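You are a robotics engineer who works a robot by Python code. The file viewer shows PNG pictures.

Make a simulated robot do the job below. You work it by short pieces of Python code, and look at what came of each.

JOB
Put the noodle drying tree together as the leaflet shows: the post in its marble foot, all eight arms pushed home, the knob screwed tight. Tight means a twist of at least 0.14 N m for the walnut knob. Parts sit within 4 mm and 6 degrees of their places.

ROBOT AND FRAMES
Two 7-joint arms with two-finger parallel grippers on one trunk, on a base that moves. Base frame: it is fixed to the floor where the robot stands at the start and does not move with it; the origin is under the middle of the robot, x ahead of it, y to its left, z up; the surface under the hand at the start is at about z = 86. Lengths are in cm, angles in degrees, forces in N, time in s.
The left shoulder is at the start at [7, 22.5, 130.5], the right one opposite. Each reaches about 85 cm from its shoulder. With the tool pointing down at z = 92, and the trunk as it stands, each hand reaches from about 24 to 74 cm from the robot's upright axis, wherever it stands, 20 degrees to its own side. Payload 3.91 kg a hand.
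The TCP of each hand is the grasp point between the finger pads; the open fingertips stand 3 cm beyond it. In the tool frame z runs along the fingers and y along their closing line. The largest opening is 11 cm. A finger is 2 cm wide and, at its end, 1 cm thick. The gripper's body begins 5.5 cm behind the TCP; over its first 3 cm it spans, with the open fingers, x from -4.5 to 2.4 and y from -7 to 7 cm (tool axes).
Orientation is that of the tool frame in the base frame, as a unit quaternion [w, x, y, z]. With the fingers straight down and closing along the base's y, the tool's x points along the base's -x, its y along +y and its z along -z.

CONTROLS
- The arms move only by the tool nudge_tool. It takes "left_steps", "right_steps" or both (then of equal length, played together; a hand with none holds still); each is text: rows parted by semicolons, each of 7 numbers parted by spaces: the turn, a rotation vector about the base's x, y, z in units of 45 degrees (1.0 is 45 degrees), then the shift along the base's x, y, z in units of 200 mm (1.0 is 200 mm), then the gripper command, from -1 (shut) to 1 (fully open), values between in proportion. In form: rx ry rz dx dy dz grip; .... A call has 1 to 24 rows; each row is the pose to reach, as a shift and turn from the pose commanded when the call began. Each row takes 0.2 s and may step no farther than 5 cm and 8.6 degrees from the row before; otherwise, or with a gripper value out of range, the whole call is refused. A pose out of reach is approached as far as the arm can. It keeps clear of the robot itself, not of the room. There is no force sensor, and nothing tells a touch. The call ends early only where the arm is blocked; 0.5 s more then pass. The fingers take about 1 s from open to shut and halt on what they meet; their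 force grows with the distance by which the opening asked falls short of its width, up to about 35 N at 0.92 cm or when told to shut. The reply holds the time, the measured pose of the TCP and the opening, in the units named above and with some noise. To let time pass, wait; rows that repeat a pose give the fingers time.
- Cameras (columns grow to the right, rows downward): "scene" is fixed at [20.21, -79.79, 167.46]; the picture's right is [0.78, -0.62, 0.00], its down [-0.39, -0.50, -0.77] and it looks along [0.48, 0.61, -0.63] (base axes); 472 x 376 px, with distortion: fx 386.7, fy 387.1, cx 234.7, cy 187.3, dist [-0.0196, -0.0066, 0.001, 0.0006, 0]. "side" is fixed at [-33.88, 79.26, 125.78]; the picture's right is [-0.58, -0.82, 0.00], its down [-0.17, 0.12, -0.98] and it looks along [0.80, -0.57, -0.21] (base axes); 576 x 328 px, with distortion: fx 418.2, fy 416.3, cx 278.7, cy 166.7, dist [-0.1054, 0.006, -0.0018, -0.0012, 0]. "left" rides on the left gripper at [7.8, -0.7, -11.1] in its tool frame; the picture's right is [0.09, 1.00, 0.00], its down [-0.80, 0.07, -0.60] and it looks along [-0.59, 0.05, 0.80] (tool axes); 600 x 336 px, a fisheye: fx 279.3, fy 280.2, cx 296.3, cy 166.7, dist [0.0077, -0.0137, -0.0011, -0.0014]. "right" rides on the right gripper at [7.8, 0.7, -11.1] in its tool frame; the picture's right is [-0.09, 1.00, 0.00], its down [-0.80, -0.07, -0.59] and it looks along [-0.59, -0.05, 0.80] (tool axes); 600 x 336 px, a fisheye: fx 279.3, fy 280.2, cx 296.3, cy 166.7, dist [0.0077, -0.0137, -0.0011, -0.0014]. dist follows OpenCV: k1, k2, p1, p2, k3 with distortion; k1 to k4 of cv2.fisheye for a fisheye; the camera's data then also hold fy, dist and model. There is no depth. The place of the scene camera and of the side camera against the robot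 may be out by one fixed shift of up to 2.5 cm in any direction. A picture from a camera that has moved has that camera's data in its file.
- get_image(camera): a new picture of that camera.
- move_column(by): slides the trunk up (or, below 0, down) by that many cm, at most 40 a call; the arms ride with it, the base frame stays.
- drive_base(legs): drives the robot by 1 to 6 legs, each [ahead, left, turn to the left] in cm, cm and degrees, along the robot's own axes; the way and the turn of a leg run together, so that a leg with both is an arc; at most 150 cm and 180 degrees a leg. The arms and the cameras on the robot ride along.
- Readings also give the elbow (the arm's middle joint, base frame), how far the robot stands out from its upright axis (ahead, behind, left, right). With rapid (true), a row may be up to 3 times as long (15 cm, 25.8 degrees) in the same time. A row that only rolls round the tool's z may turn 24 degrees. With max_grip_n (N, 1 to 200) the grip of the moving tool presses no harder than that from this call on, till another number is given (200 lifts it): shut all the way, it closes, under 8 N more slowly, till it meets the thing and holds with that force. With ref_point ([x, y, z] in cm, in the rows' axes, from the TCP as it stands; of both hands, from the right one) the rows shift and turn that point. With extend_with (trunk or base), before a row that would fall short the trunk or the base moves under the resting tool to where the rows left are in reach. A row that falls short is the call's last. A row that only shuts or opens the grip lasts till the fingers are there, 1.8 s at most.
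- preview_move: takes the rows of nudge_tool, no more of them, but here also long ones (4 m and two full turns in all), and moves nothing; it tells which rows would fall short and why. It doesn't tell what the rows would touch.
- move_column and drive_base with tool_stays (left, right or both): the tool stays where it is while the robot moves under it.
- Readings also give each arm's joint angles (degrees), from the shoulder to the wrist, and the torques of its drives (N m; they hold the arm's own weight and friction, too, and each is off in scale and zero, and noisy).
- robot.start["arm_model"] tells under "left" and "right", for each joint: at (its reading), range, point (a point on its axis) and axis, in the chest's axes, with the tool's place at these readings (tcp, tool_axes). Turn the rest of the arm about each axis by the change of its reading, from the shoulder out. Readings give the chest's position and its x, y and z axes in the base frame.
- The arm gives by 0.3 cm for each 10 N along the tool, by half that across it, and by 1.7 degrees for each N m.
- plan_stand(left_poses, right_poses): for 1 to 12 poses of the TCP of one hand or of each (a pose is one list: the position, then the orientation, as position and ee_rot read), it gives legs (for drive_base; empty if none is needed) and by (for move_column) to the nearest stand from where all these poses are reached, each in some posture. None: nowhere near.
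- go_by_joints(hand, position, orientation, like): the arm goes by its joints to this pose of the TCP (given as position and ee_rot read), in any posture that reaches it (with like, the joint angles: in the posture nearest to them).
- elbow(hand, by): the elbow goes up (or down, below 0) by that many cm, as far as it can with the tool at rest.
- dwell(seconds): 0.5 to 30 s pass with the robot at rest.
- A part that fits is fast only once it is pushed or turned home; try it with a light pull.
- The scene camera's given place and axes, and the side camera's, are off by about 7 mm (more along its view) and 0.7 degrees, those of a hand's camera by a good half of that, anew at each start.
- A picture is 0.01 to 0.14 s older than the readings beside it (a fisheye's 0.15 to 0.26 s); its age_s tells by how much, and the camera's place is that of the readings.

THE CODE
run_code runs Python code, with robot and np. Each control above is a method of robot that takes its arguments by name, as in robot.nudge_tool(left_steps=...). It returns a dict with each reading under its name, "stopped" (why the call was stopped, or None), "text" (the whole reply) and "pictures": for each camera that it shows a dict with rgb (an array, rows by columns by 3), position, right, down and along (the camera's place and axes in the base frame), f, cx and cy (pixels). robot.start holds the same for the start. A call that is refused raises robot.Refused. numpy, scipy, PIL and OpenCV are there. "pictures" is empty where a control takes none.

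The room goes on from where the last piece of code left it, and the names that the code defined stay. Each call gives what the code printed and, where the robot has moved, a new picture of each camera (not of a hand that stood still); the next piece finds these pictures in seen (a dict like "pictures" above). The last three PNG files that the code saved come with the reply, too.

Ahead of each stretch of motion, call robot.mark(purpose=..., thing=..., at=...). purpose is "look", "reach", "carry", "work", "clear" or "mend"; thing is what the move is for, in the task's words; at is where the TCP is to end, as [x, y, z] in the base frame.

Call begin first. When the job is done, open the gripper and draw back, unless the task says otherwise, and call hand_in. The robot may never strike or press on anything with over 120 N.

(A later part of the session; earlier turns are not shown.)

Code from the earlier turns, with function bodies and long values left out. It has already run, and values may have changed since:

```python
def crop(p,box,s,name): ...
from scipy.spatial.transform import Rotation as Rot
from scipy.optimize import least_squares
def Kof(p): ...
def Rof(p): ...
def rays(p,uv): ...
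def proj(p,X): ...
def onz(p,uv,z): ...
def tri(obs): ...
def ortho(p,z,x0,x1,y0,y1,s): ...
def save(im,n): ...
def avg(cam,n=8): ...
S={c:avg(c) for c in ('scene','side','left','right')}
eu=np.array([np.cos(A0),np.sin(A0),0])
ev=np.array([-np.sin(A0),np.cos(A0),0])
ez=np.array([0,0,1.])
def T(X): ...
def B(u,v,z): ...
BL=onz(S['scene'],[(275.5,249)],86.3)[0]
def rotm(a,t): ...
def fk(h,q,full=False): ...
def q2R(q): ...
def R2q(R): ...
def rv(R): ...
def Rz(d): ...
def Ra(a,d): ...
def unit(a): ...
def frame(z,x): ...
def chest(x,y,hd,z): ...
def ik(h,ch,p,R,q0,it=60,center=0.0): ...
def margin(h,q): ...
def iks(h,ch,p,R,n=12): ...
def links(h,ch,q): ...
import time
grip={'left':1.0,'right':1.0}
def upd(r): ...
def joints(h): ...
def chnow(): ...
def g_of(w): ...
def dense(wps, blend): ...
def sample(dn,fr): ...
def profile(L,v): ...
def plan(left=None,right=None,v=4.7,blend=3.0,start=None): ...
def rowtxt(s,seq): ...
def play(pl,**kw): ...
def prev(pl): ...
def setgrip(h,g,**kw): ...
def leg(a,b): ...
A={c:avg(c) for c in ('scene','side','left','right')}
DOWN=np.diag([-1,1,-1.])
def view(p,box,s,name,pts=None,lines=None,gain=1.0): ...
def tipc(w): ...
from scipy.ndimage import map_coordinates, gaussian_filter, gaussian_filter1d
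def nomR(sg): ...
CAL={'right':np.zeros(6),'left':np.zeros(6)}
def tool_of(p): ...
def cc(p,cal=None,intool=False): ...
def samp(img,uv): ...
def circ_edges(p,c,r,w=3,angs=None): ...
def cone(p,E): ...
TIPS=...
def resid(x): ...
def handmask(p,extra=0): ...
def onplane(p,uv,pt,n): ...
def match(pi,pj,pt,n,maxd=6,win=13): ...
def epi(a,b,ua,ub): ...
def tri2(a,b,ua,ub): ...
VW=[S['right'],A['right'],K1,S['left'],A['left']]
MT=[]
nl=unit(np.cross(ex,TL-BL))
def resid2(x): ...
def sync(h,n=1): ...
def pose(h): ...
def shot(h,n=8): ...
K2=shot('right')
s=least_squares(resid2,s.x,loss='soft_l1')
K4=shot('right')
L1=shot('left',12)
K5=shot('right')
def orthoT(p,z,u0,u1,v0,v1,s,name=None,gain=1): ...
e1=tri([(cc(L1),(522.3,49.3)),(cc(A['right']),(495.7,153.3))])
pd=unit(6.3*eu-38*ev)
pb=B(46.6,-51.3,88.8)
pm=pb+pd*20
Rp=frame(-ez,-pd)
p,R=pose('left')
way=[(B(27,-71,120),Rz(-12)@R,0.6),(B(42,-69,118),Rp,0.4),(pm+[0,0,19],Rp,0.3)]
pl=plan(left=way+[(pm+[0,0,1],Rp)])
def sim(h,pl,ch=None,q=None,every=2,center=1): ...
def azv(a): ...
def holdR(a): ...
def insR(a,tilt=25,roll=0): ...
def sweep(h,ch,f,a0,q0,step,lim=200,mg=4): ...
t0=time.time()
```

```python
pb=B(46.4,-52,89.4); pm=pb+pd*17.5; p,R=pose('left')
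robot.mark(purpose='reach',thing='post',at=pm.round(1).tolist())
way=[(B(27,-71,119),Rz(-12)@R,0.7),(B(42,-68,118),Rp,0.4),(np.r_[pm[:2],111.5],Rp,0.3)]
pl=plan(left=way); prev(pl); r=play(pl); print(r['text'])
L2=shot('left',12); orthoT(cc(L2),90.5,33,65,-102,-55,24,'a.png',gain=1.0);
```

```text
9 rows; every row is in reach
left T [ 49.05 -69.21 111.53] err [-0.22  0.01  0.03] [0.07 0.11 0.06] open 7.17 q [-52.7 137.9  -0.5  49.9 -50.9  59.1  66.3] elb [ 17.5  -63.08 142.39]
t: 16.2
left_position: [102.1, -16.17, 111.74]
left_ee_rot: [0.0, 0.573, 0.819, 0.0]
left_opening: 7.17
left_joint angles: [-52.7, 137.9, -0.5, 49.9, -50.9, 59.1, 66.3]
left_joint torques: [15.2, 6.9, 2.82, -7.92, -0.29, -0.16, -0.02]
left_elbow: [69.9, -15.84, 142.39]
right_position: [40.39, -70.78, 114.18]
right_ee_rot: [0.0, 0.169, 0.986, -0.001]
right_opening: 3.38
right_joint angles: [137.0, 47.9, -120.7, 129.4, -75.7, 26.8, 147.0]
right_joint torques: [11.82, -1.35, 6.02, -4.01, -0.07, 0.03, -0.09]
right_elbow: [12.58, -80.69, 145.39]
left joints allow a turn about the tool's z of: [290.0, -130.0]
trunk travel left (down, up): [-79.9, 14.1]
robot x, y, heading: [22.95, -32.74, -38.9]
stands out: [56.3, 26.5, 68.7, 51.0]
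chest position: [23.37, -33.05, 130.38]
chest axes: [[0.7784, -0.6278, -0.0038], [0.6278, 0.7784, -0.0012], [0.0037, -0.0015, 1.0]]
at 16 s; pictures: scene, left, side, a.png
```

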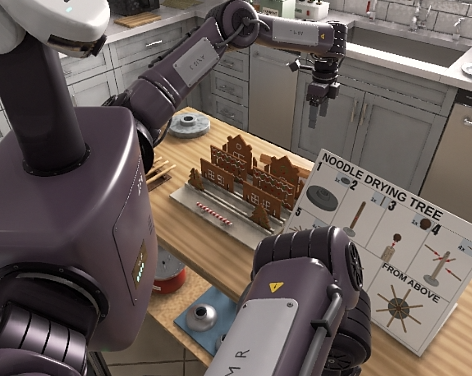

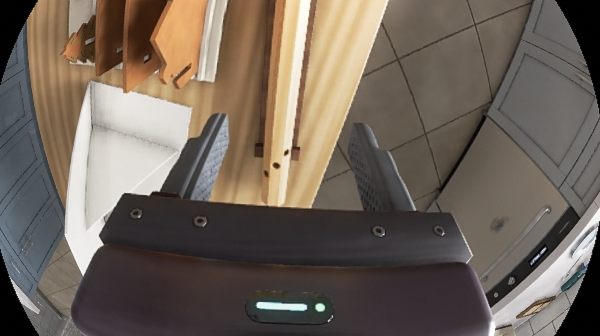

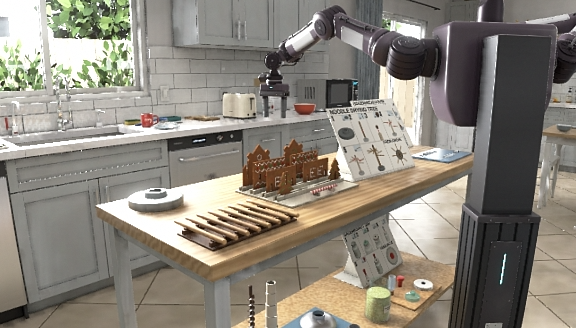

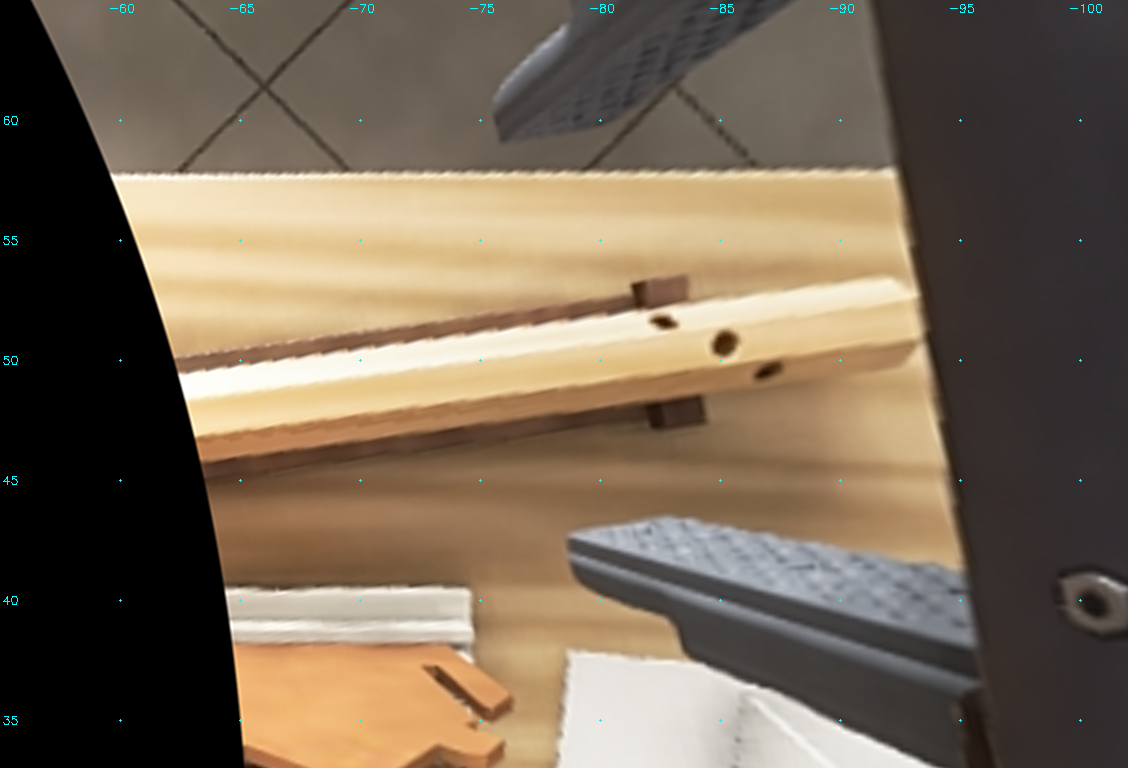

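```python
new=[K4,K5,L1,L2]; allv=VW+[K2]
for pj in new:
    for pi in allv:
        n_=0
        for pt,n in ((np.array([0,0,86.]),ez),(np.array([0,0,0.]),ez),(BL-ez,nl),(np.array([0,0,30.]),ez)):
            ua,ub=match(pi,pj,pt,n)
            if len(ua):
                e=epi(cc(pi),cc(pj),ua,ub); X=tri2(cc(pi),cc(pj),ua,ub); k=(np.abs(e)<3)&(np.abs((X-pt)@n)<8)
                if k.sum(): MT.append((pi,pj,ua[k],ub[k])); n_+=k.sum()
        print(n_,end=' ')
    allv.append(pj); print()
TIPS['left'].append((7.17,[(228.5,114.2),(228.8,141.5),(351.2,123.5),(347.2,149.5)]))
view(L2,(205,100,385,215),7,'a.png',proj(cc(L2,None,True),tipc(7.17)*[.94,1,1]))
view(L1,(350,150,410,215),12,'b.png')
s=least_squares(resid2,s.x,loss='soft_l1'); print(s.x,np.median(np.abs(s.fun[60:])),len(s.fun)); print(s.fun[:60]); print(np.sqrt(np.diag(np.linalg.inv(s.jac.T@s.jac))))
```

```text
23 44 41 3 1 11 
9 21 3 2 3 1 6 
2 41 1 8 12 0 0 11 
0 0 0 0 0 0 0 1 3 
[  0.06   0.2   -0.02   0.08  -0.38   0.42   0.27   0.24  -0.03  -0.28   0.46   0.39   0.93   3.    64.34 -38.26  87.52   1.74] 0.6142632778518283 471
[ 0.19  0.67 -0.05  0.28 -1.25  1.4   0.9   0.8  -0.11 -0.94  1.53  1.31 -0.21  0.   -0.44  0.91  0.84  1.8  -0.44  0.95 -0.07  0.42 -1.08  0.33  3.76 -0.38
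 -0.7   0.62  0.36 -3.58  0.63  0.29  0.15  0.96 -2.46  0.51 -0.31  0.88  0.4   0.14 -0.87  0.14  1.07 -0.52 -1.41 -1.46 -1.39 -1.08  0.57 -0.28  2.4  -2.22
 -1.15 -0.71  2.5  -0.07 -0.22 -0.72  0.05  0.14]
[0.03 0.02 0.06 0.05 0.04 0.03 0.04 0.03 0.06 0.08 0.06 0.04 0.01 0.05 0.12 0.04 0.23 0.03]
at 16 s; pictures: a.png, b.png
```

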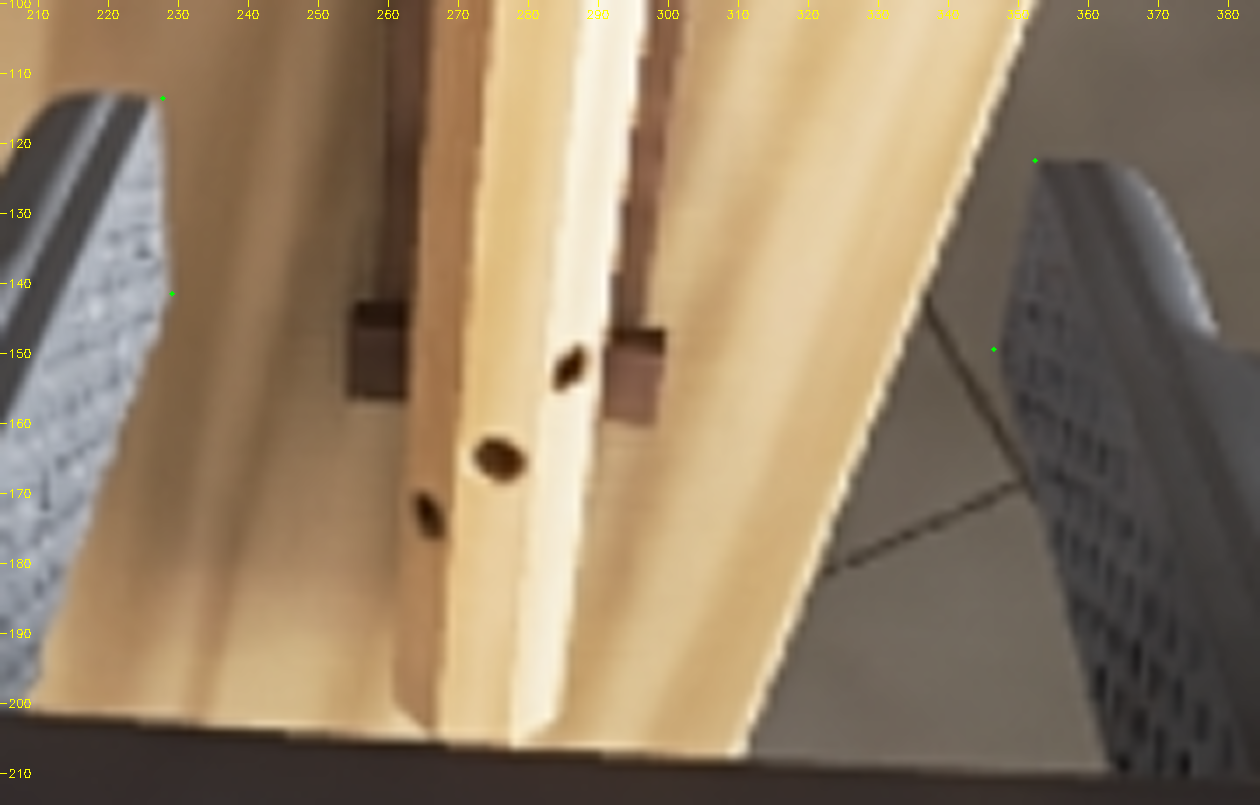

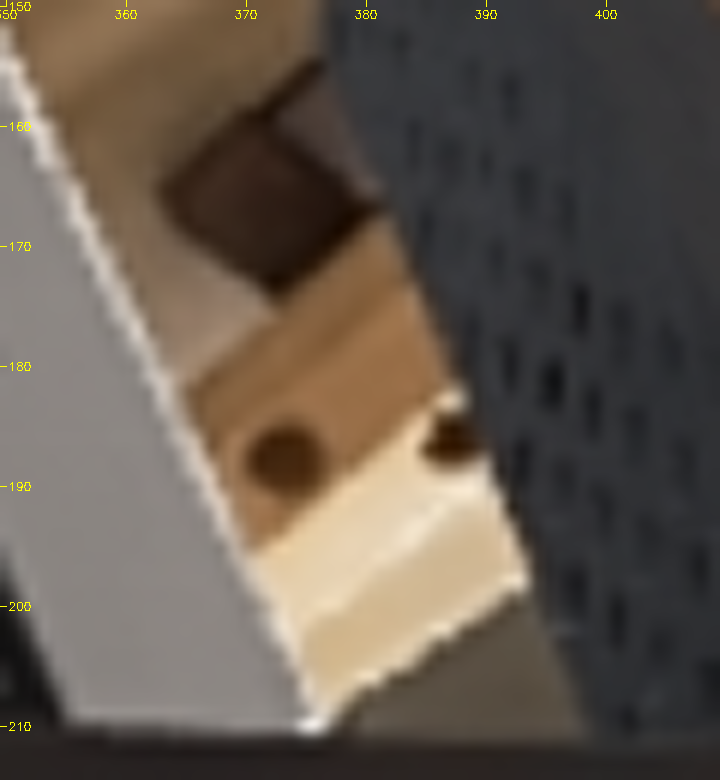

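```python
TIPS['left'][-1]=(7.17,[(227.2,113.6),(228.9,142),(353.0,122.6),(347.6,149.5)])
TIPS['left'][0]=(11,[(196.3,112.4),(199.4,139.7),(382.8,125.8),(376.6,152.2)])
s=least_squares(resid2,s.x,loss='soft_l1'); CAL['right'],CAL['left']=s.x[:6],s.x[6:12]; print(s.x); xs_=s.x.copy()
def blob(p,c,r=5):
    c=np.array(c,float); g=p['rgb'].astype(float)@[.3,.5,.2]
    for it in range(3):
        u,v=np.meshgrid(np.arange(-r,r+.01,.2),np.arange(-r,r+.01,.2)); I=map_coordinates(g,[v+c[1],u+c[0]],order=1)
        ins=u*u+v*v<r*r; lo=np.percentile(I[ins],3); hi=np.percentile(I[ins],60); w=np.clip(((lo*.45+hi*.55)-I)/(.2*(hi-lo)),0,1)*ins
        c=c+[(w*u).sum()/w.sum(),(w*v).sum()/w.sum()]
    return c
def line_edges(p,Xa,Xb,n=25,w=2.5,mask=None,thr=4):
    q=p; out=[]; t=np.arange(-w,w+.01,.1)
    for f in np.linspace(0,1,n):
        X=Xa+(Xb-Xa)*f; uv=proj(q,[X,X+(Xb-Xa)*.01]); d=unit(uv[1]-uv[0]); nr=np.array([-d[1],d[0]])
        if not(3<uv[0,0]<q['rgb'].shape[1]-4 and 3<uv[0,1]<q['rgb'].shape[0]-4): continue
        if mask is not None and not mask[int(uv[0,1]),int(uv[0,0])]: continue
        pr=np.mean([samp(q['rgb'],uv[0]+k*d+t[:,None]*nr) for k in (-2,-1,0,1,2)],0)
        g=np.linalg.norm(gaussian_filter1d(pr,6,axis=0,order=1,mode='nearest'),axis=1)*10; i=g.argmax()
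        if 3<i<len(t)-4 and g[i]>thr: out.append(uv[0]+t[i]*nr)
    return np.array(out).reshape(-1,2)
def line_res(p,E,Xa,Xb):
    if len(E)==0: return np.zeros(0)
    n=unit(np.cross(Xa-p['position'],Xb-p['position'])); return rays(p,E)@n*p['f']
hL2=[blob(L2,c) for c in ((285.8,152),(276,165),(266,173))]; hL1=[blob(L1,(387,186),3.3),blob(L1,(373.3,187.7))]; print(hL2,hL1)
for u2,u1 in zip(hL2[1:],hL1): X,e=tri([(cc(L2),u2),(cc(L1),u1)]); print(T(X),e)
def postframe(x):
    d=Rz(x[3])@pd; d=unit(d+ez*np.radians(x[4])); F=frame(d,ez); return B(*x[:3]),Ra(d,x[5])@F
def oc(o,F,a,k,s_): return o+F@np.r_[azv(45*k+22.5)[:2]*a/np.cos(np.pi/8),s_]
def hole(o,F,a,k,s_): return o+F@np.r_[azv(45*k)[:2]*a,s_]
x=np.r_[46.1,-52,89.4,-.5,0,0,1.7,33.5,2.1]
obs=[(L2,(-2,-1,0,1),(10,41)),(L1,(0,2),(1,8)),(L1,(0,),(14,22)),(A['right'],(0,),(.5,4))]
def pres(x,EE):
    o,F=postframe(x); r=[line_res(cc(p),E,oc(o,F,x[6],k,0),oc(o,F,x[6],k,40))/1.5 for p,k,E in EE]
    r.append((proj(cc(L2),[hole(o,F,x[6],k,x[7]+k*x[8]) for k in (-1,0,1)])-hL2).ravel()/.3)
    r.append((proj(cc(L1),[hole(o,F,x[6],k,x[7]+k*x[8]) for k in (0,1)])-hL1).ravel()/.5)
    r.append((proj(cc(L1),oc(o,F,x[6],0,0))[0]-(522.3,49.3))/.6); r.append([x[4]/.1,x[5]/1])
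    return np.concatenate(r)
x=least_squares(pres,x,args=([],)).x; print(x)
for it in range(2):
    o,F=postframe(x); EE=[(p,k,line_edges(cc(p),oc(o,F,x[6],k,s0),oc(o,F,x[6],k,s1),n=int((s1-s0)/1.2)+2)) for p,ks,(s0,s1) in obs for k in ks]
    f=least_squares(pres,x,args=(EE,),loss='soft_l1'); x=f.x; print(x,[len(e[2]) for e in EE],f.fun[-14:])
o,F=postframe(x); PX=x.copy()
ln=lambda p:[proj(cc(p),[oc(o,F,x[6],k,t) for t in np.linspace(0,41,30)]) for k in (-2,-1,0,1,2)]
view(L2,(230,0,340,215),5,'a.png',lines=ln(L2)[:4]); view(L1,(350,20,540,215),5,'b.png',lines=ln(L1)[1:]);
print('top end',[(onplane(cc(L2),[uv],oc(o,F,x[6],k,0),ez)[0]-o)@F[:,2] for uv,k in (((260.8,200),1),((284.3,202.2),-2))])
```

```text
[  0.05   0.2   -0.     0.08  -0.39   0.42   0.25   0.23  -0.    -0.27   0.46   0.4    0.93   3.    64.34 -38.26  87.5    1.74]
[array([286.01, 152.22]), array([275.89, 165.14]), array([265.78, 173.22])] [array([387.77, 186.  ]), array([373.34, 187.81])]
[ 50.56 -84.25  91.49] [0.0, 0.0]
[ 49.5  -86.46  90.94] [0.03, 0.03]
[ 45.96 -52.05  89.65  -1.37   0.    -0.2    1.83  32.56   1.96]
[ 46.07 -52.    89.6   -1.54   0.02   0.36   1.87  32.59   1.98] [26, 26, 25, 24, 7, 7, 8, 4] [ 1.51 -0.25 -1.03  0.51 -0.02 -0.05 -0.54 -0.09  0.27 -0.62  0.42  0.36  0.24  0.36]
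[ 46.07 -52.    89.61  -1.54   0.02   0.36   1.86  32.59   1.98] [26, 26, 25, 25, 7, 7, 8, 4] [ 1.51 -0.24 -1.01  0.51  0.04 -0.04 -0.54 -0.08  0.27 -0.61  0.42  0.36  0.23  0.36]
top end [np.float64(40.52417793313013), np.float64(40.55557660811005)]
at 16 s; pictures: a.png, b.png
```

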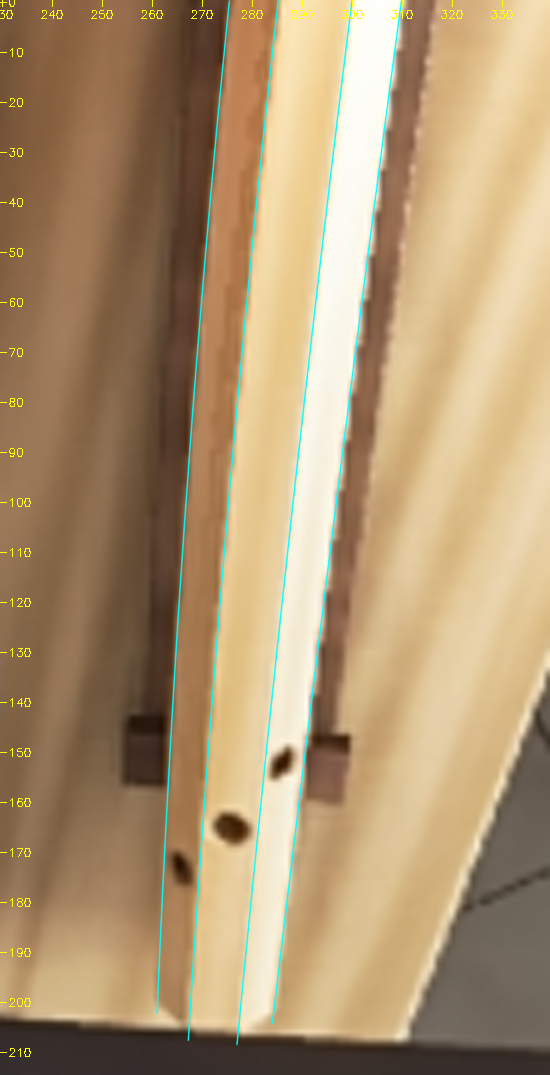

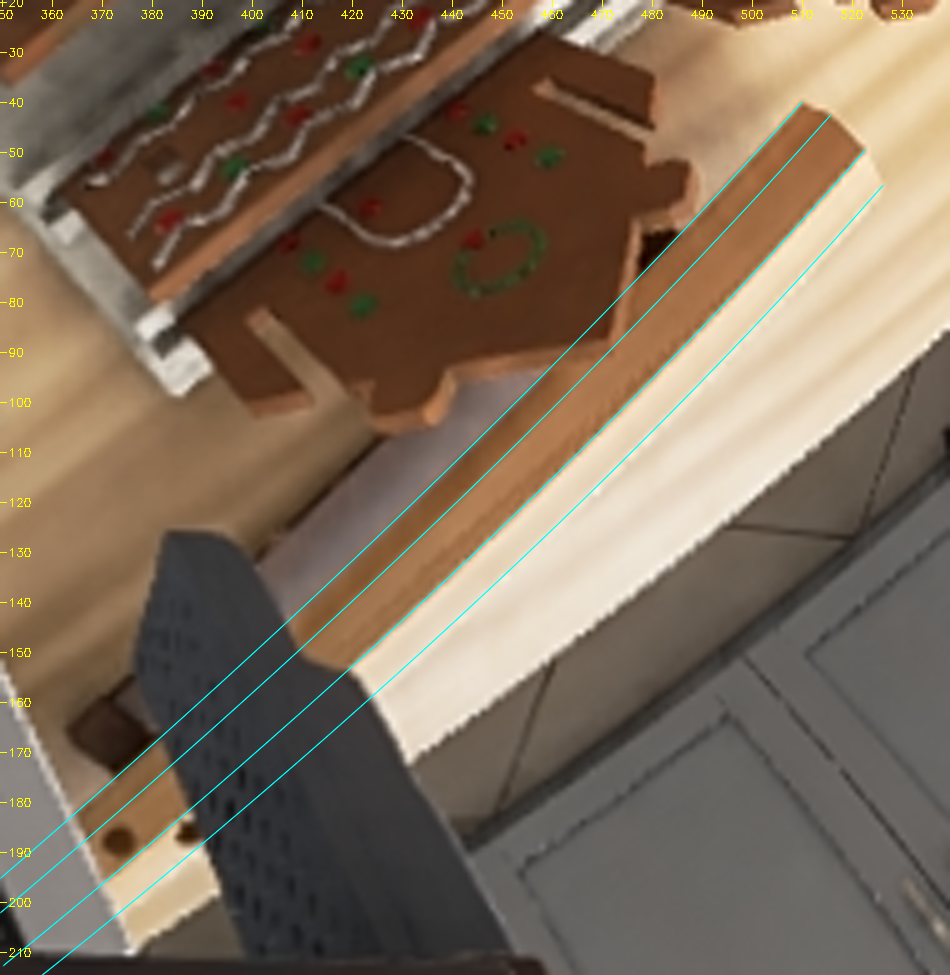

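```python
pg=o+F[:,2]*17.5+[0,0,.6]; print(pg,pose('left')[0])
robot.mark(purpose='reach',thing='post',at=pg.round(1).tolist())
r=upd(robot.move_column(by=-18)); print(r['text'])
L3=shot('left',12); print(L3['tp'],pg)
view(L3,(180,0,400,215),5,'a.png',lines=ln(L3)[:4]);
```

```text
[101.49 -16.34  90.21] [102.04 -16.12 111.53]
t: 19.0
left_position: [101.95, -16.21, 93.91]
left_ee_rot: [0.0, 0.573, 0.819, 0.0]
left_opening: 7.17
left_joint angles: [-52.1, 138.2, -1.6, 50.6, -49.3, 59.4, 67.7]
left_joint torques: [14.77, 6.99, 2.84, -8.63, -0.07, -0.13, 0.08]
left_elbow: [69.91, -15.81, 124.77]
right_position: [40.34, -70.75, 96.23]
right_ee_rot: [0.0, 0.169, 0.986, -0.001]
right_opening: 3.38
right_joint angles: [137.0, 47.8, -121.0, 129.2, -75.5, 26.7, 146.9]
right_joint torques: [11.8, -2.36, 5.65, -3.85, 0.04, -0.03, -0.01]
right_elbow: [12.75, -80.51, 127.57]
trunk travel left (down, up): [-61.9, 32.1]
robot x, y, heading: [22.95, -32.74, -38.9]
stands out: [56.2, 26.5, 68.6, 50.9]
chest position: [23.26, -32.96, 112.4]
chest axes: [[0.7784, -0.6278, -0.0037], [0.6278, 0.7784, -0.0011], [0.0036, -0.0014, 1.0]]
[102.18 -16.06  93.73] [101.49 -16.34  90.21]
at 19 s; pictures: scene, right, left, side, a.png
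```

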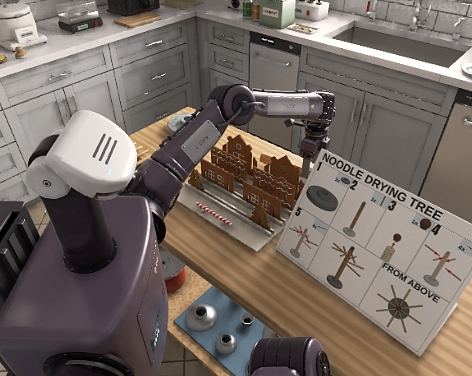

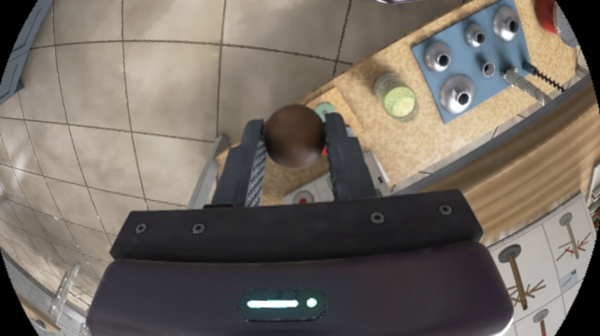

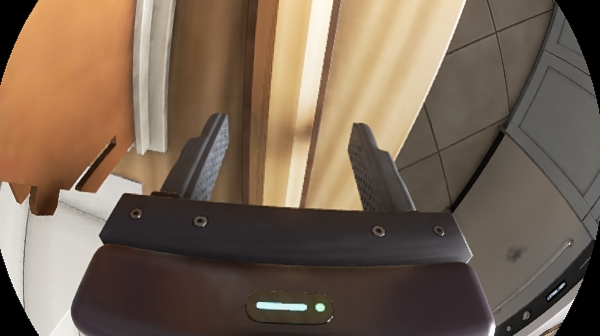

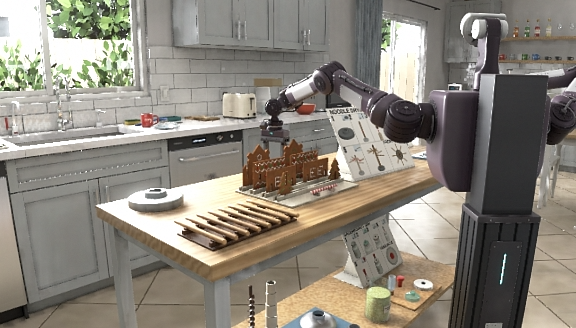

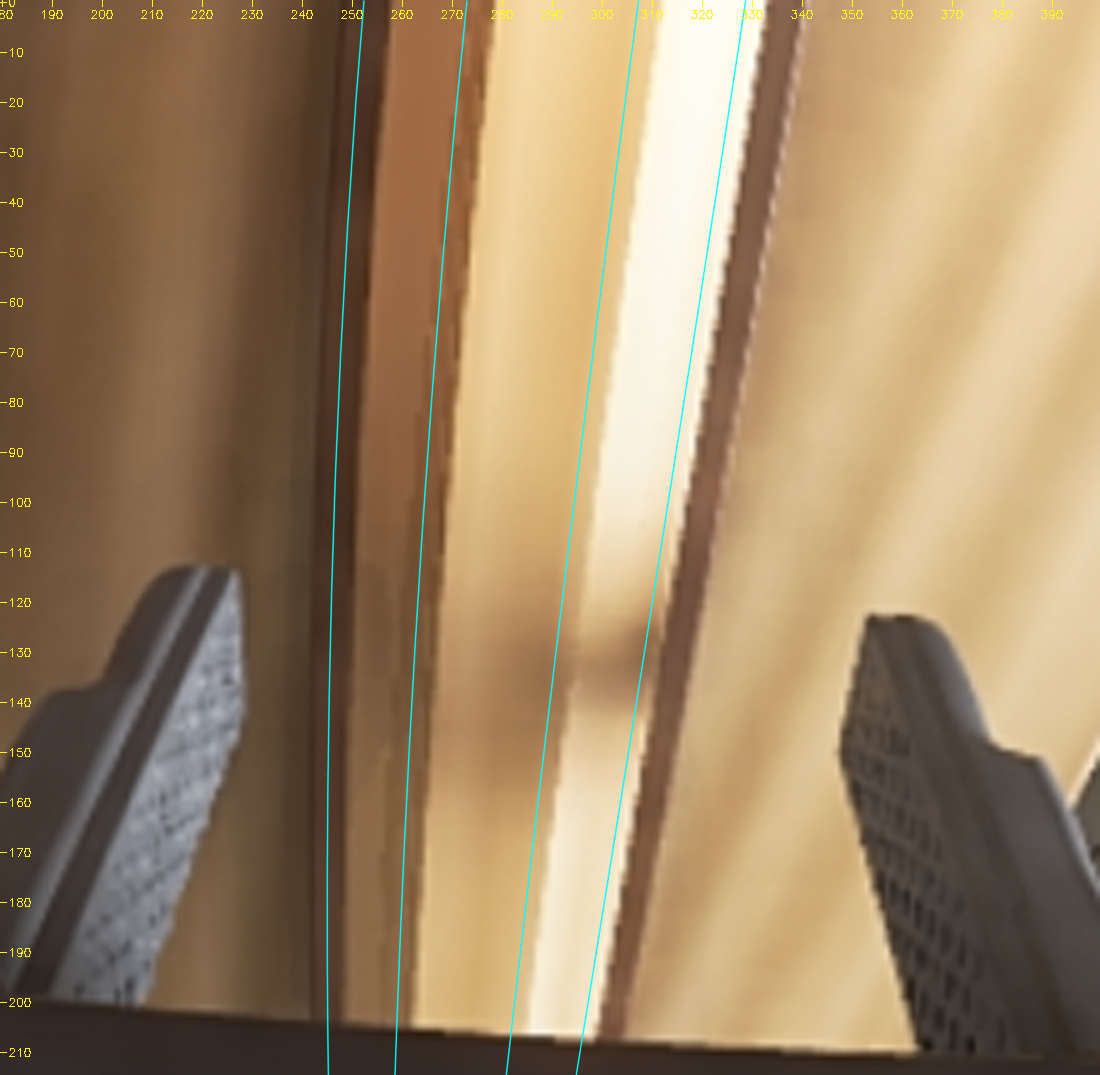

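```python
def fit_post_tool(p,o0,F0,a,ks,s0,s1,mask=None,ws=(6,2.5,2),sig=(1,1,2,2,1),fita=False):
    q=cc(p,None,True); x=np.zeros(6)
    def mdl(x):
        c=(s0+s1)/2; F=F0@Rot.from_rotvec(np.radians(x[2:5])).as_matrix(); return o0+F0@np.r_[x[0],x[1],c]-F[:,2]*c,F,a+x[5]
    for w in ws:
        o,F,a_=mdl(x); EE=[(k,line_edges(q,oc(o,F,a_,k,s0),oc(o,F,a_,k,s1),n=25,w=w,mask=mask)) for k in ks]
        def f(x):
            o,F,a_=mdl(x); return np.concatenate([line_res(q,E,oc(o,F,a_,k,0),oc(o,F,a_,k,40))/.7 for k,E in EE]+[x[:5]/sig,[x[5]/(.1 if fita else .001)]])
        r=least_squares(f,x,loss='soft_l1'); x=r.x
    print('fit',x,[len(E) for k,E in EE],np.median(np.abs(r.fun))*.7); return mdl(x)
oT,FT,a_=fit_post_tool(L3,L3['tR'].T@(o-L3['tp']),L3['tR'].T@F,1.82,(-2,-1,0,1),10.5,23,sig=(1,1,2,.2,.5))
print(oT+FT[:,2]*17.5,FT)
c=oT+FT[:,2]*17.5; Rg=frame(-ez,-L3['tR']@FT[:,2]); pg=L3['tp']+L3['tR']@c+[0,0,.6]; print(pg)
pl=plan(left=[(pg+[0,0,1.8],Rg,0.2),(pg,Rg,0.1)],v=2); prev(pl); r=play(pl)
L4=shot('left',12)
oT,FT,a_=fit_post_tool(L4,L4['tR'].T@(pg-[0,0,.6]-F[:,2]*17.5-L4['tp']),L4['tR'].T@F,1.82,(-2,-1,0,1),10.5,19.5,sig=(1,1,2,.2,.5)); print(oT+FT[:,2]*17.5,FT)
view(L4,(180,0,400,215),5,'a.png',lines=[proj(cc(L4,None,True),[oc(oT,FT,a_,k,t) for t in np.linspace(8,22,20)]) for k in (-2,-1,0,1)]);
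```

```text
fit [ 0.09 -0.24 -0.11  0.03  0.34  0.  ] [25, 24, 25, 25] 0.11123884325943156
[-0.04 -0.51  4.02] [[ 0.    0.03 -1.  ]
 [-0.01 -1.   -0.03]
 [-1.    0.01 -0.  ]]
[101.71 -16.27  90.31]
2 rows; every row is in reach
left T [ 48.73 -69.36  90.1 ] err [ 0.04 -0.05 -0.21] [-0.33 -0.01 -0.01] open 5.99 q [-54.5 135.7   1.3  52.8 -46.7  54.8  68.2] elb [ 17.65 -62.38 123.42]
fit [-0.19  0.11 -0.02  0.02  0.13 -0.  ] [25, 25, 25, 25] 0.11133456013745072
[ 0.06 -0.13  0.58] [[-0.   -0.   -1.  ]
 [-0.01 -1.    0.  ]
 [-1.    0.01  0.  ]]
at 20 s; pictures: scene, left, side, a.png
```

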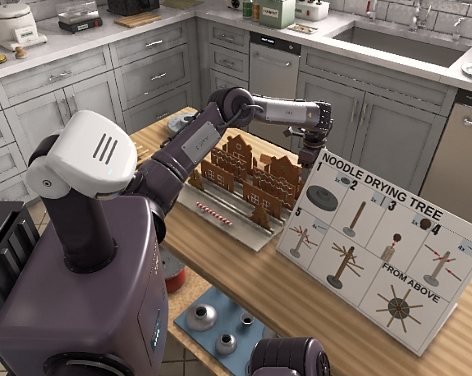

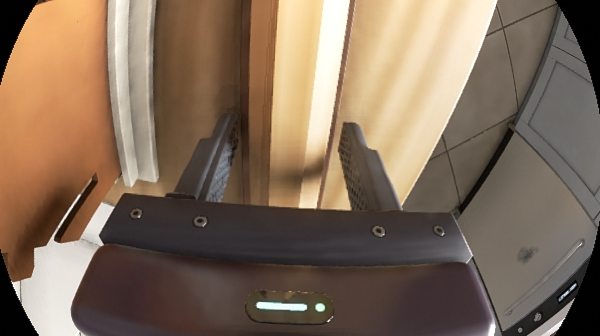

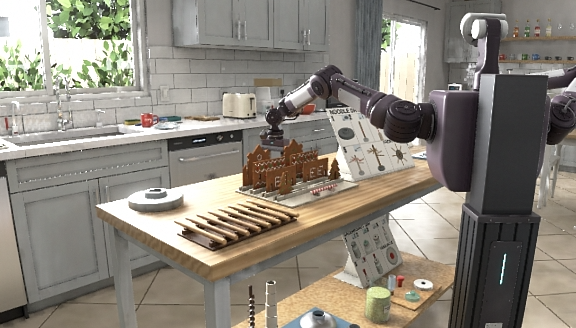

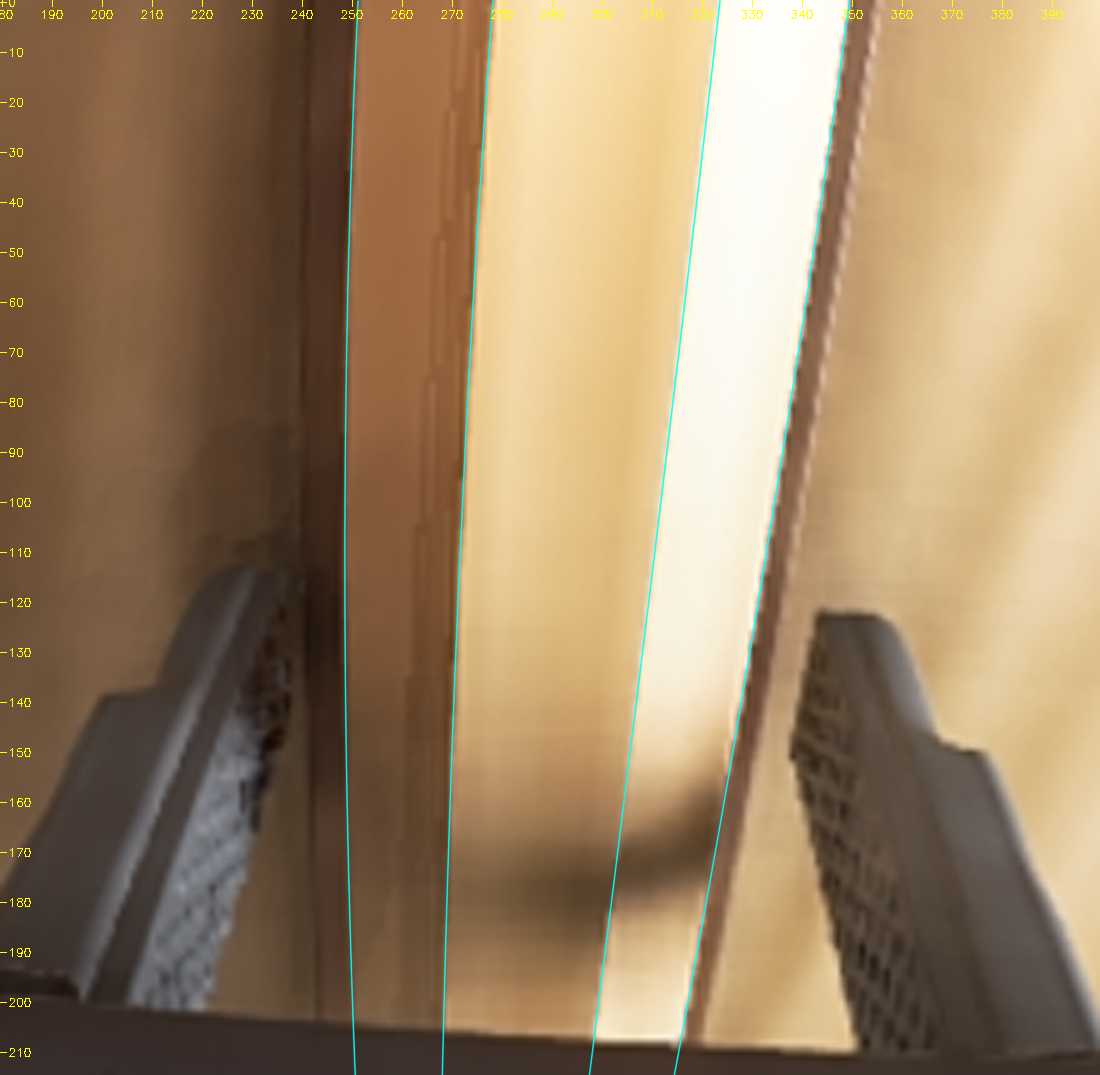

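```python
d=L4['tR'][:,1]*-0.12
r=upd(robot.nudge_tool(left_steps='0 0 0 %.5f %.5f 0 -0.15; 0 0 0 %.5f %.5f 0 -1'%(d[0]/20,d[1]/20,d[0]/20,d[1]/20))); grip['left']=-1
print(r['left_opening'],r['left_position'],r['stopped'])
L5=shot('left',8); oT,FT,a_=fit_post_tool(L5,oT,FT,1.82,(-2,-1,0,1),10.5,19.5,sig=(1,1,2,.2,.5)); print(oT+FT[:,2]*17.5,FT.round(3).tolist())
if 3.3<r['left_opening']<3.9:
    robot.mark(purpose='carry',thing='post',at=[90,38.2,104])
    r=upd(robot.move_column(by=28)); print(r['text'])
    L6=shot('left',8); oT6,FT6,a_=fit_post_tool(L6,oT,FT,1.82,(-2,-1,0,1),10.5,19.5,sig=(1,1,2,2,.5)); print(oT6+FT6[:,2]*17.5,FT6.round(3).tolist())
```

```text
3.77 [101.57, -16.45, 90.26] None
fit [ 0.04 -0.08  0.04  0.1   0.    0.  ] [25, 25, 25, 25] 0.14426713943227193
[ 0.06 -0.04  0.54] [[-0.003, -0.002, -1.0], [-0.01, -1.0, 0.002], [-1.0, 0.01, 0.003]]
t: 25.5
left_position: [101.61, -16.49, 118.1]
left_ee_rot: [-0.002, 0.587, 0.81, 0.0]
left_opening: 3.77
left_joint angles: [-53.8, 135.8, 1.5, 53.5, -47.9, 54.3, 67.7]
left_joint torques: [16.82, 8.69, 2.97, -8.45, -0.22, -0.02, -0.01]
left_elbow: [69.92, -15.42, 151.46]
right_position: [40.31, -70.72, 124.02]
right_ee_rot: [0.0, 0.169, 0.986, -0.001]
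right_opening: 3.38
right_joint angles: [137.3, 48.0, -120.7, 129.4, -75.8, 27.0, 146.9]
right_joint torques: [12.53, -1.18, 6.33, -3.31, -0.14, 0.14, -0.04]
right_elbow: [12.72, -80.69, 154.94]
trunk travel left (down, up): [-89.9, 4.1]
robot x, y, heading: [22.95, -32.74, -38.9]
stands out: [56.2, 26.5, 68.1, 50.9]
chest position: [23.54, -32.86, 140.15]
chest axes: [[0.7784, -0.6278, -0.0044], [0.6278, 0.7784, -0.0016], [0.0044, -0.0015, 1.0]]
fit [-0.02 -0.   -0.02  0.65  0.06 -0.  ] [25, 24, 25, 25] 0.1134978761821512
[ 0.06 -0.04  0.53] [[0.008, -0.002, -1.0], [-0.011, -1.0, 0.002], [-1.0, 0.011, -0.008]]
at 26 s; pictures: scene, right, left, side
```

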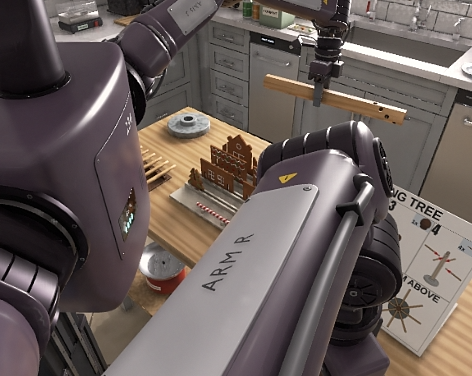

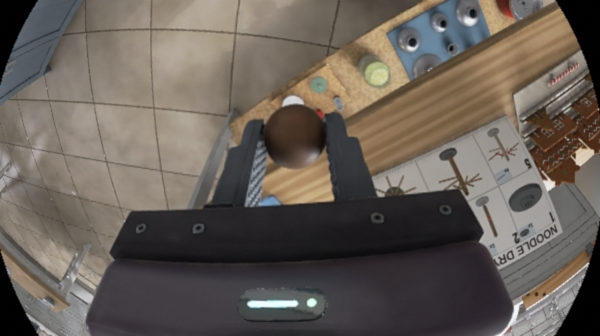

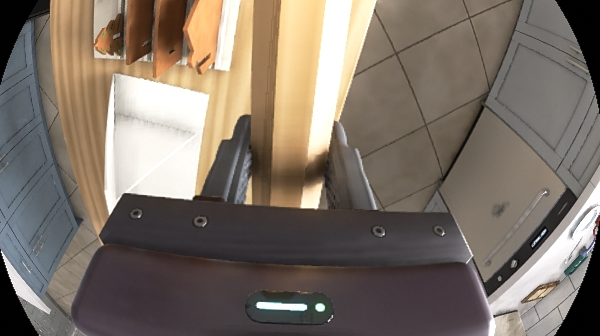

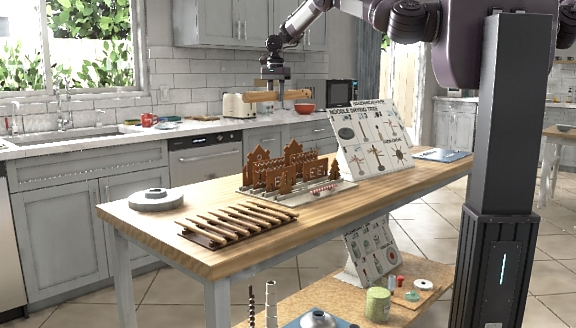

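```python
orthoT(cc(S['left']),88.5,0,30,-36,2,30,'a.png');
orthoT(cc(S['right']),88.5,0,30,-36,2,30,'b.png');
im=[orthoT(cc(p),90.5,35,59,-26,-2,20) for p in (S['right'],A['right'],A['left'],K5)]
save(np.vstack([np.hstack(im[:2]),np.hstack(im[2:])]),'c.png')
```

```text
at 26 s; pictures: a.png, b.png, c.png
```

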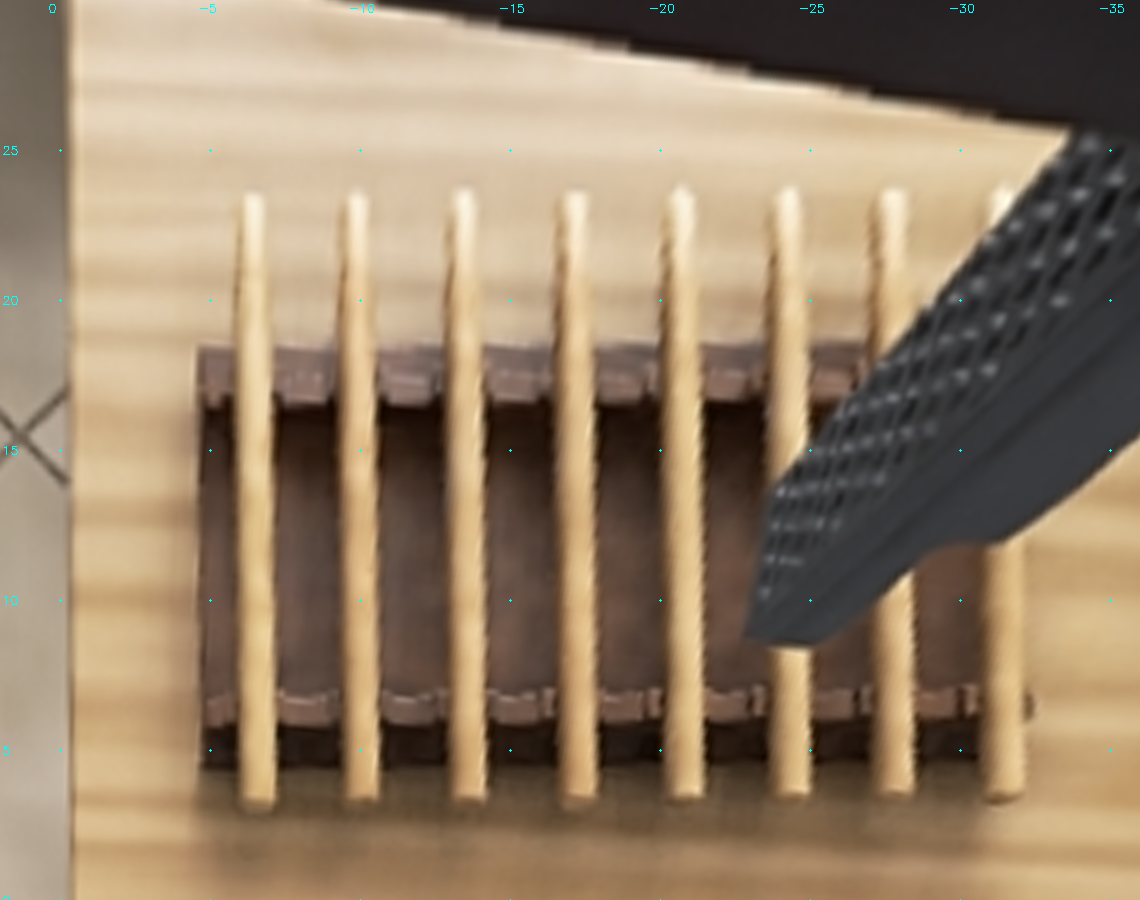

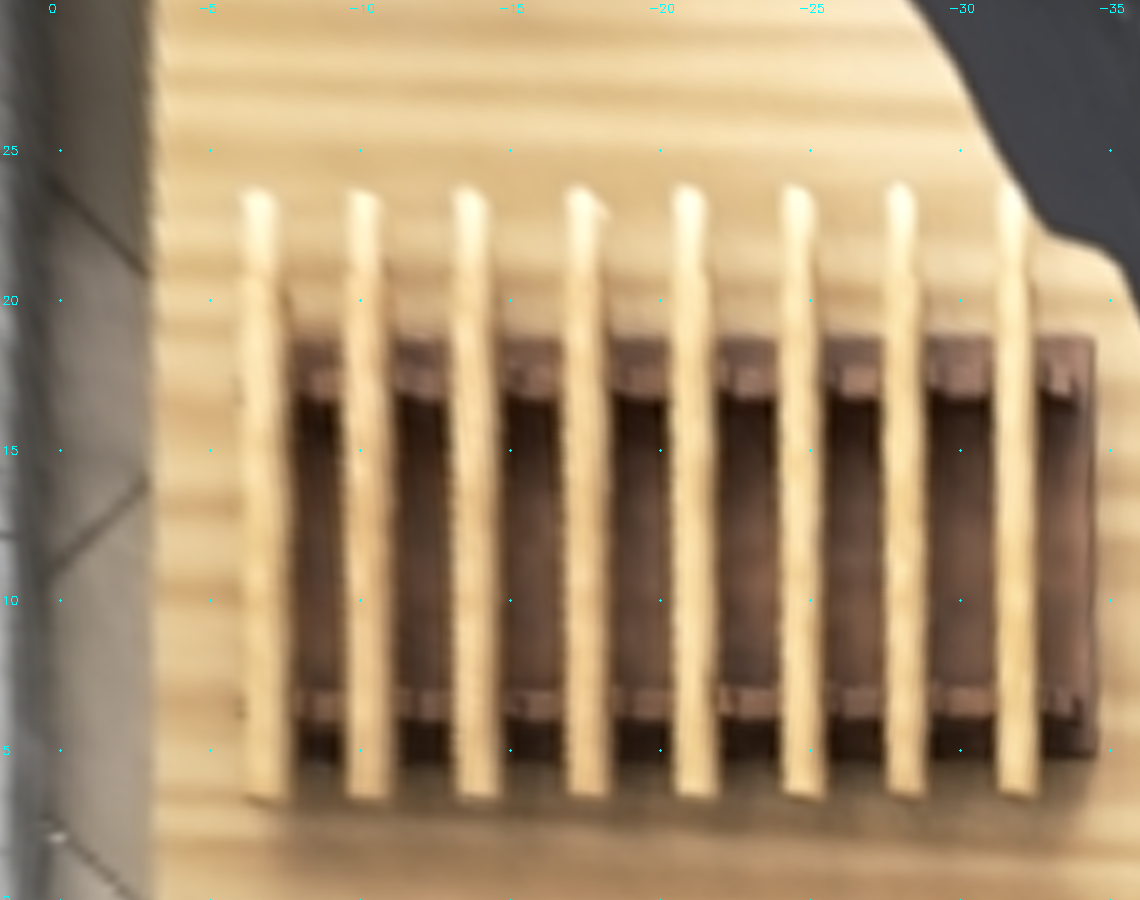

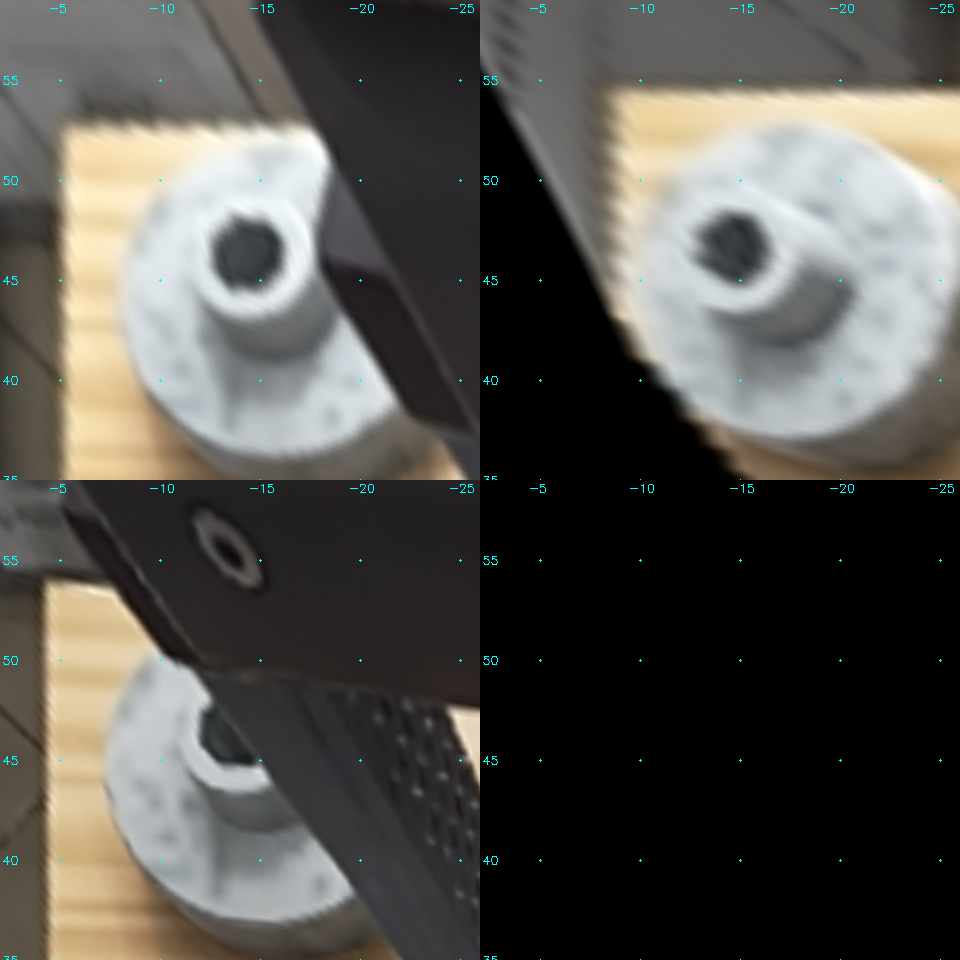

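```python
FT0=B(46.4,-14.1,0); TILT=28
def evalstand(u,v,rel,zc,verbose=False):
    c=B(u,v,0); hd=10.5+rel; ch=chest(c[0],c[1],hd,zc); out={}
    qr=[100,40,-99,105,-62,16,70]; Rpick=insR(190.5,TILT); m=[]
    for vv in (-6.6,-31.6):
        q,e=ik('right',ch,B(14.8,vv,88.3)-Rpick[:,2]*2.2,Rpick,qr,it=80,center=8); m.append((round(e,1),round(margin('right',q)),round(q[3])))
    out['pick']=m
    fl=lambda a:(FT0+[0,0,104.]+azv(a+hd)*.55,holdR(a+hd))
    out['L']=[(x or [None])[0] for x in (sweep('left',ch,fl,120,[20,35,-60,95,0,15,35],-7.5),sweep('left',ch,fl,120,[20,35,-60,95,0,15,35],7.5))]
    for z in (111,125):
        fr=lambda a:(FT0+[0,0,z]+azv(a+hd)*10.5-insR(a+hd,TILT)[:,2]*2.2,insR(a+hd,TILT))
        out['R%d'%z]=[(x or [None])[0] for x in (sweep('right',ch,fr,-90,qr,-7.5,90),sweep('right',ch,fr,-90,qr,7.5,90))]
    q,e=ik('right',ch,FT0+[0,0,134],Rz(hd+90)@DOWN,[130,20,-112,88,-80,35,70],it=80,center=8); out['knob']=(round(e,1),np.round(q).astype(int).tolist())
    return out
for zc in (134,140):
  for u,v,rel in ((44,31,-90),(50,31,-90),(40,31,-80),(34,31,-75),(44,31,-80)):
    c=B(u,v,0); print(zc,u,v,rel,(Rz(-10.5-rel)@(FT0-c))[:2].round(0),evalstand(u,v,rel,zc))
```

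```text
134 44 31 -90 [45.  2.] {'pick': [(np.float64(0.0), 34, 100), (np.float64(0.0), 16, 22)], 'L': [37.5, 202.5], 'R111': [-142.5, -30.0], 'R125': [-142.5, -45.0], 'knob': (np.float64(0.0), [149, -2, -122, 81, -69, 63, 77])}
134 50 31 -90 [45. -4.] {'pick': [(np.float64(0.0), 32, 93), (np.float64(0.0), 4, 13)], 'L': [37.5, 195.0], 'R111': [-127.5, -30.0], 'R125': [-135.0, -45.0], 'knob': (np.float64(0.0), [150, 8, -123, 89, -72, 60, 73])}
134 40 31 -80 [46. -2.] {'pick': [(np.float64(0.0), 34, 110), (np.float64(0.0), 27, 42)], 'L': [37.5, 195.0], 'R111': [-127.5, -30.0], 'R125': [-142.5, -45.0], 'knob': (np.float64(0.0), [149, 4, -123, 86, -71, 61, 74])}
134 34 31 -75 [47.  0.] {'pick': [(np.float64(0.0), 28, 116), (np.float64(0.0), 30, 56)], 'L': [37.5, 202.5], 'R111': [-150.0, -37.5], 'R125': [-150.0, -45.0], 'knob': (np.float64(0.0), [148, -1, -125, 80, -70, 63, 73])}
134 44 31 -80 [45. -5.] {'pick': [(np.float64(0.0), 38, 106), (np.float64(0.0), 27, 35)], 'L': [37.5, 195.0], 'R111': [-127.5, -30.0], 'R125': [-135.0, -52.5], 'knob': (np.float64(0.0), [151, 11, -123, 91, -73, 59, 71])}
140 44 31 -90 [45.  2.] {'pick': [(np.float64(0.0), 40, 91), (np.float64(3.3), 1, 3)], 'L': [45.0, 202.5], 'R111': [-150.0, -30.0], 'R125': [-135.0, -37.5], 'knob': (np.float64(0.0), [140, 2, -117, 88, -69, 51, 83])}
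140 50 31 -90 [45. -4.] {'pick': [(np.float64(0.0), 38, 84), (np.float64(13.8), 1, 3)], 'L': [45.0, 195.0], 'R111': [-135.0, -30.0], 'R125': [-127.5, -37.5], 'knob': (np.float64(0.0), [141, 12, -118, 95, -71, 49, 79])}
140 40 31 -80 [46. -2.] {'pick': [(np.float64(0.0), 43, 101), (np.float64(0.0), 24, 26)], 'L': [45.0, 195.0], 'R111': [-150.0, -30.0], 'R125': [-127.5, -37.5], 'knob': (np.float64(0.0), [141, 8, -118, 92, -70, 50, 80])}
140 34 31 -75 [47.  0.] {'pick': [(np.float64(0.0), 37, 107), (np.float64(0.0), 34, 43)], 'L': [45.0, 202.5], 'R111': [-150.0, -37.5], 'R125': [-150.0, -45.0], 'knob': (np.float64(0.0), [140, 4, -119, 86, -69, 51, 79])}
140 44 31 -80 [45. -5.] {'pick': [(np.float64(0.0), 47, 97), (np.float64(0.0), 20, 22)], 'L': [45.0, 187.5], 'R111': [-127.5, -30.0], 'R125': [-127.5, -37.5], 'knob': (np.float64(0.0), [142, 15, -119, 98, -71, 48, 77])}
at 26 s; pictures: none, as the robot has not moved
```

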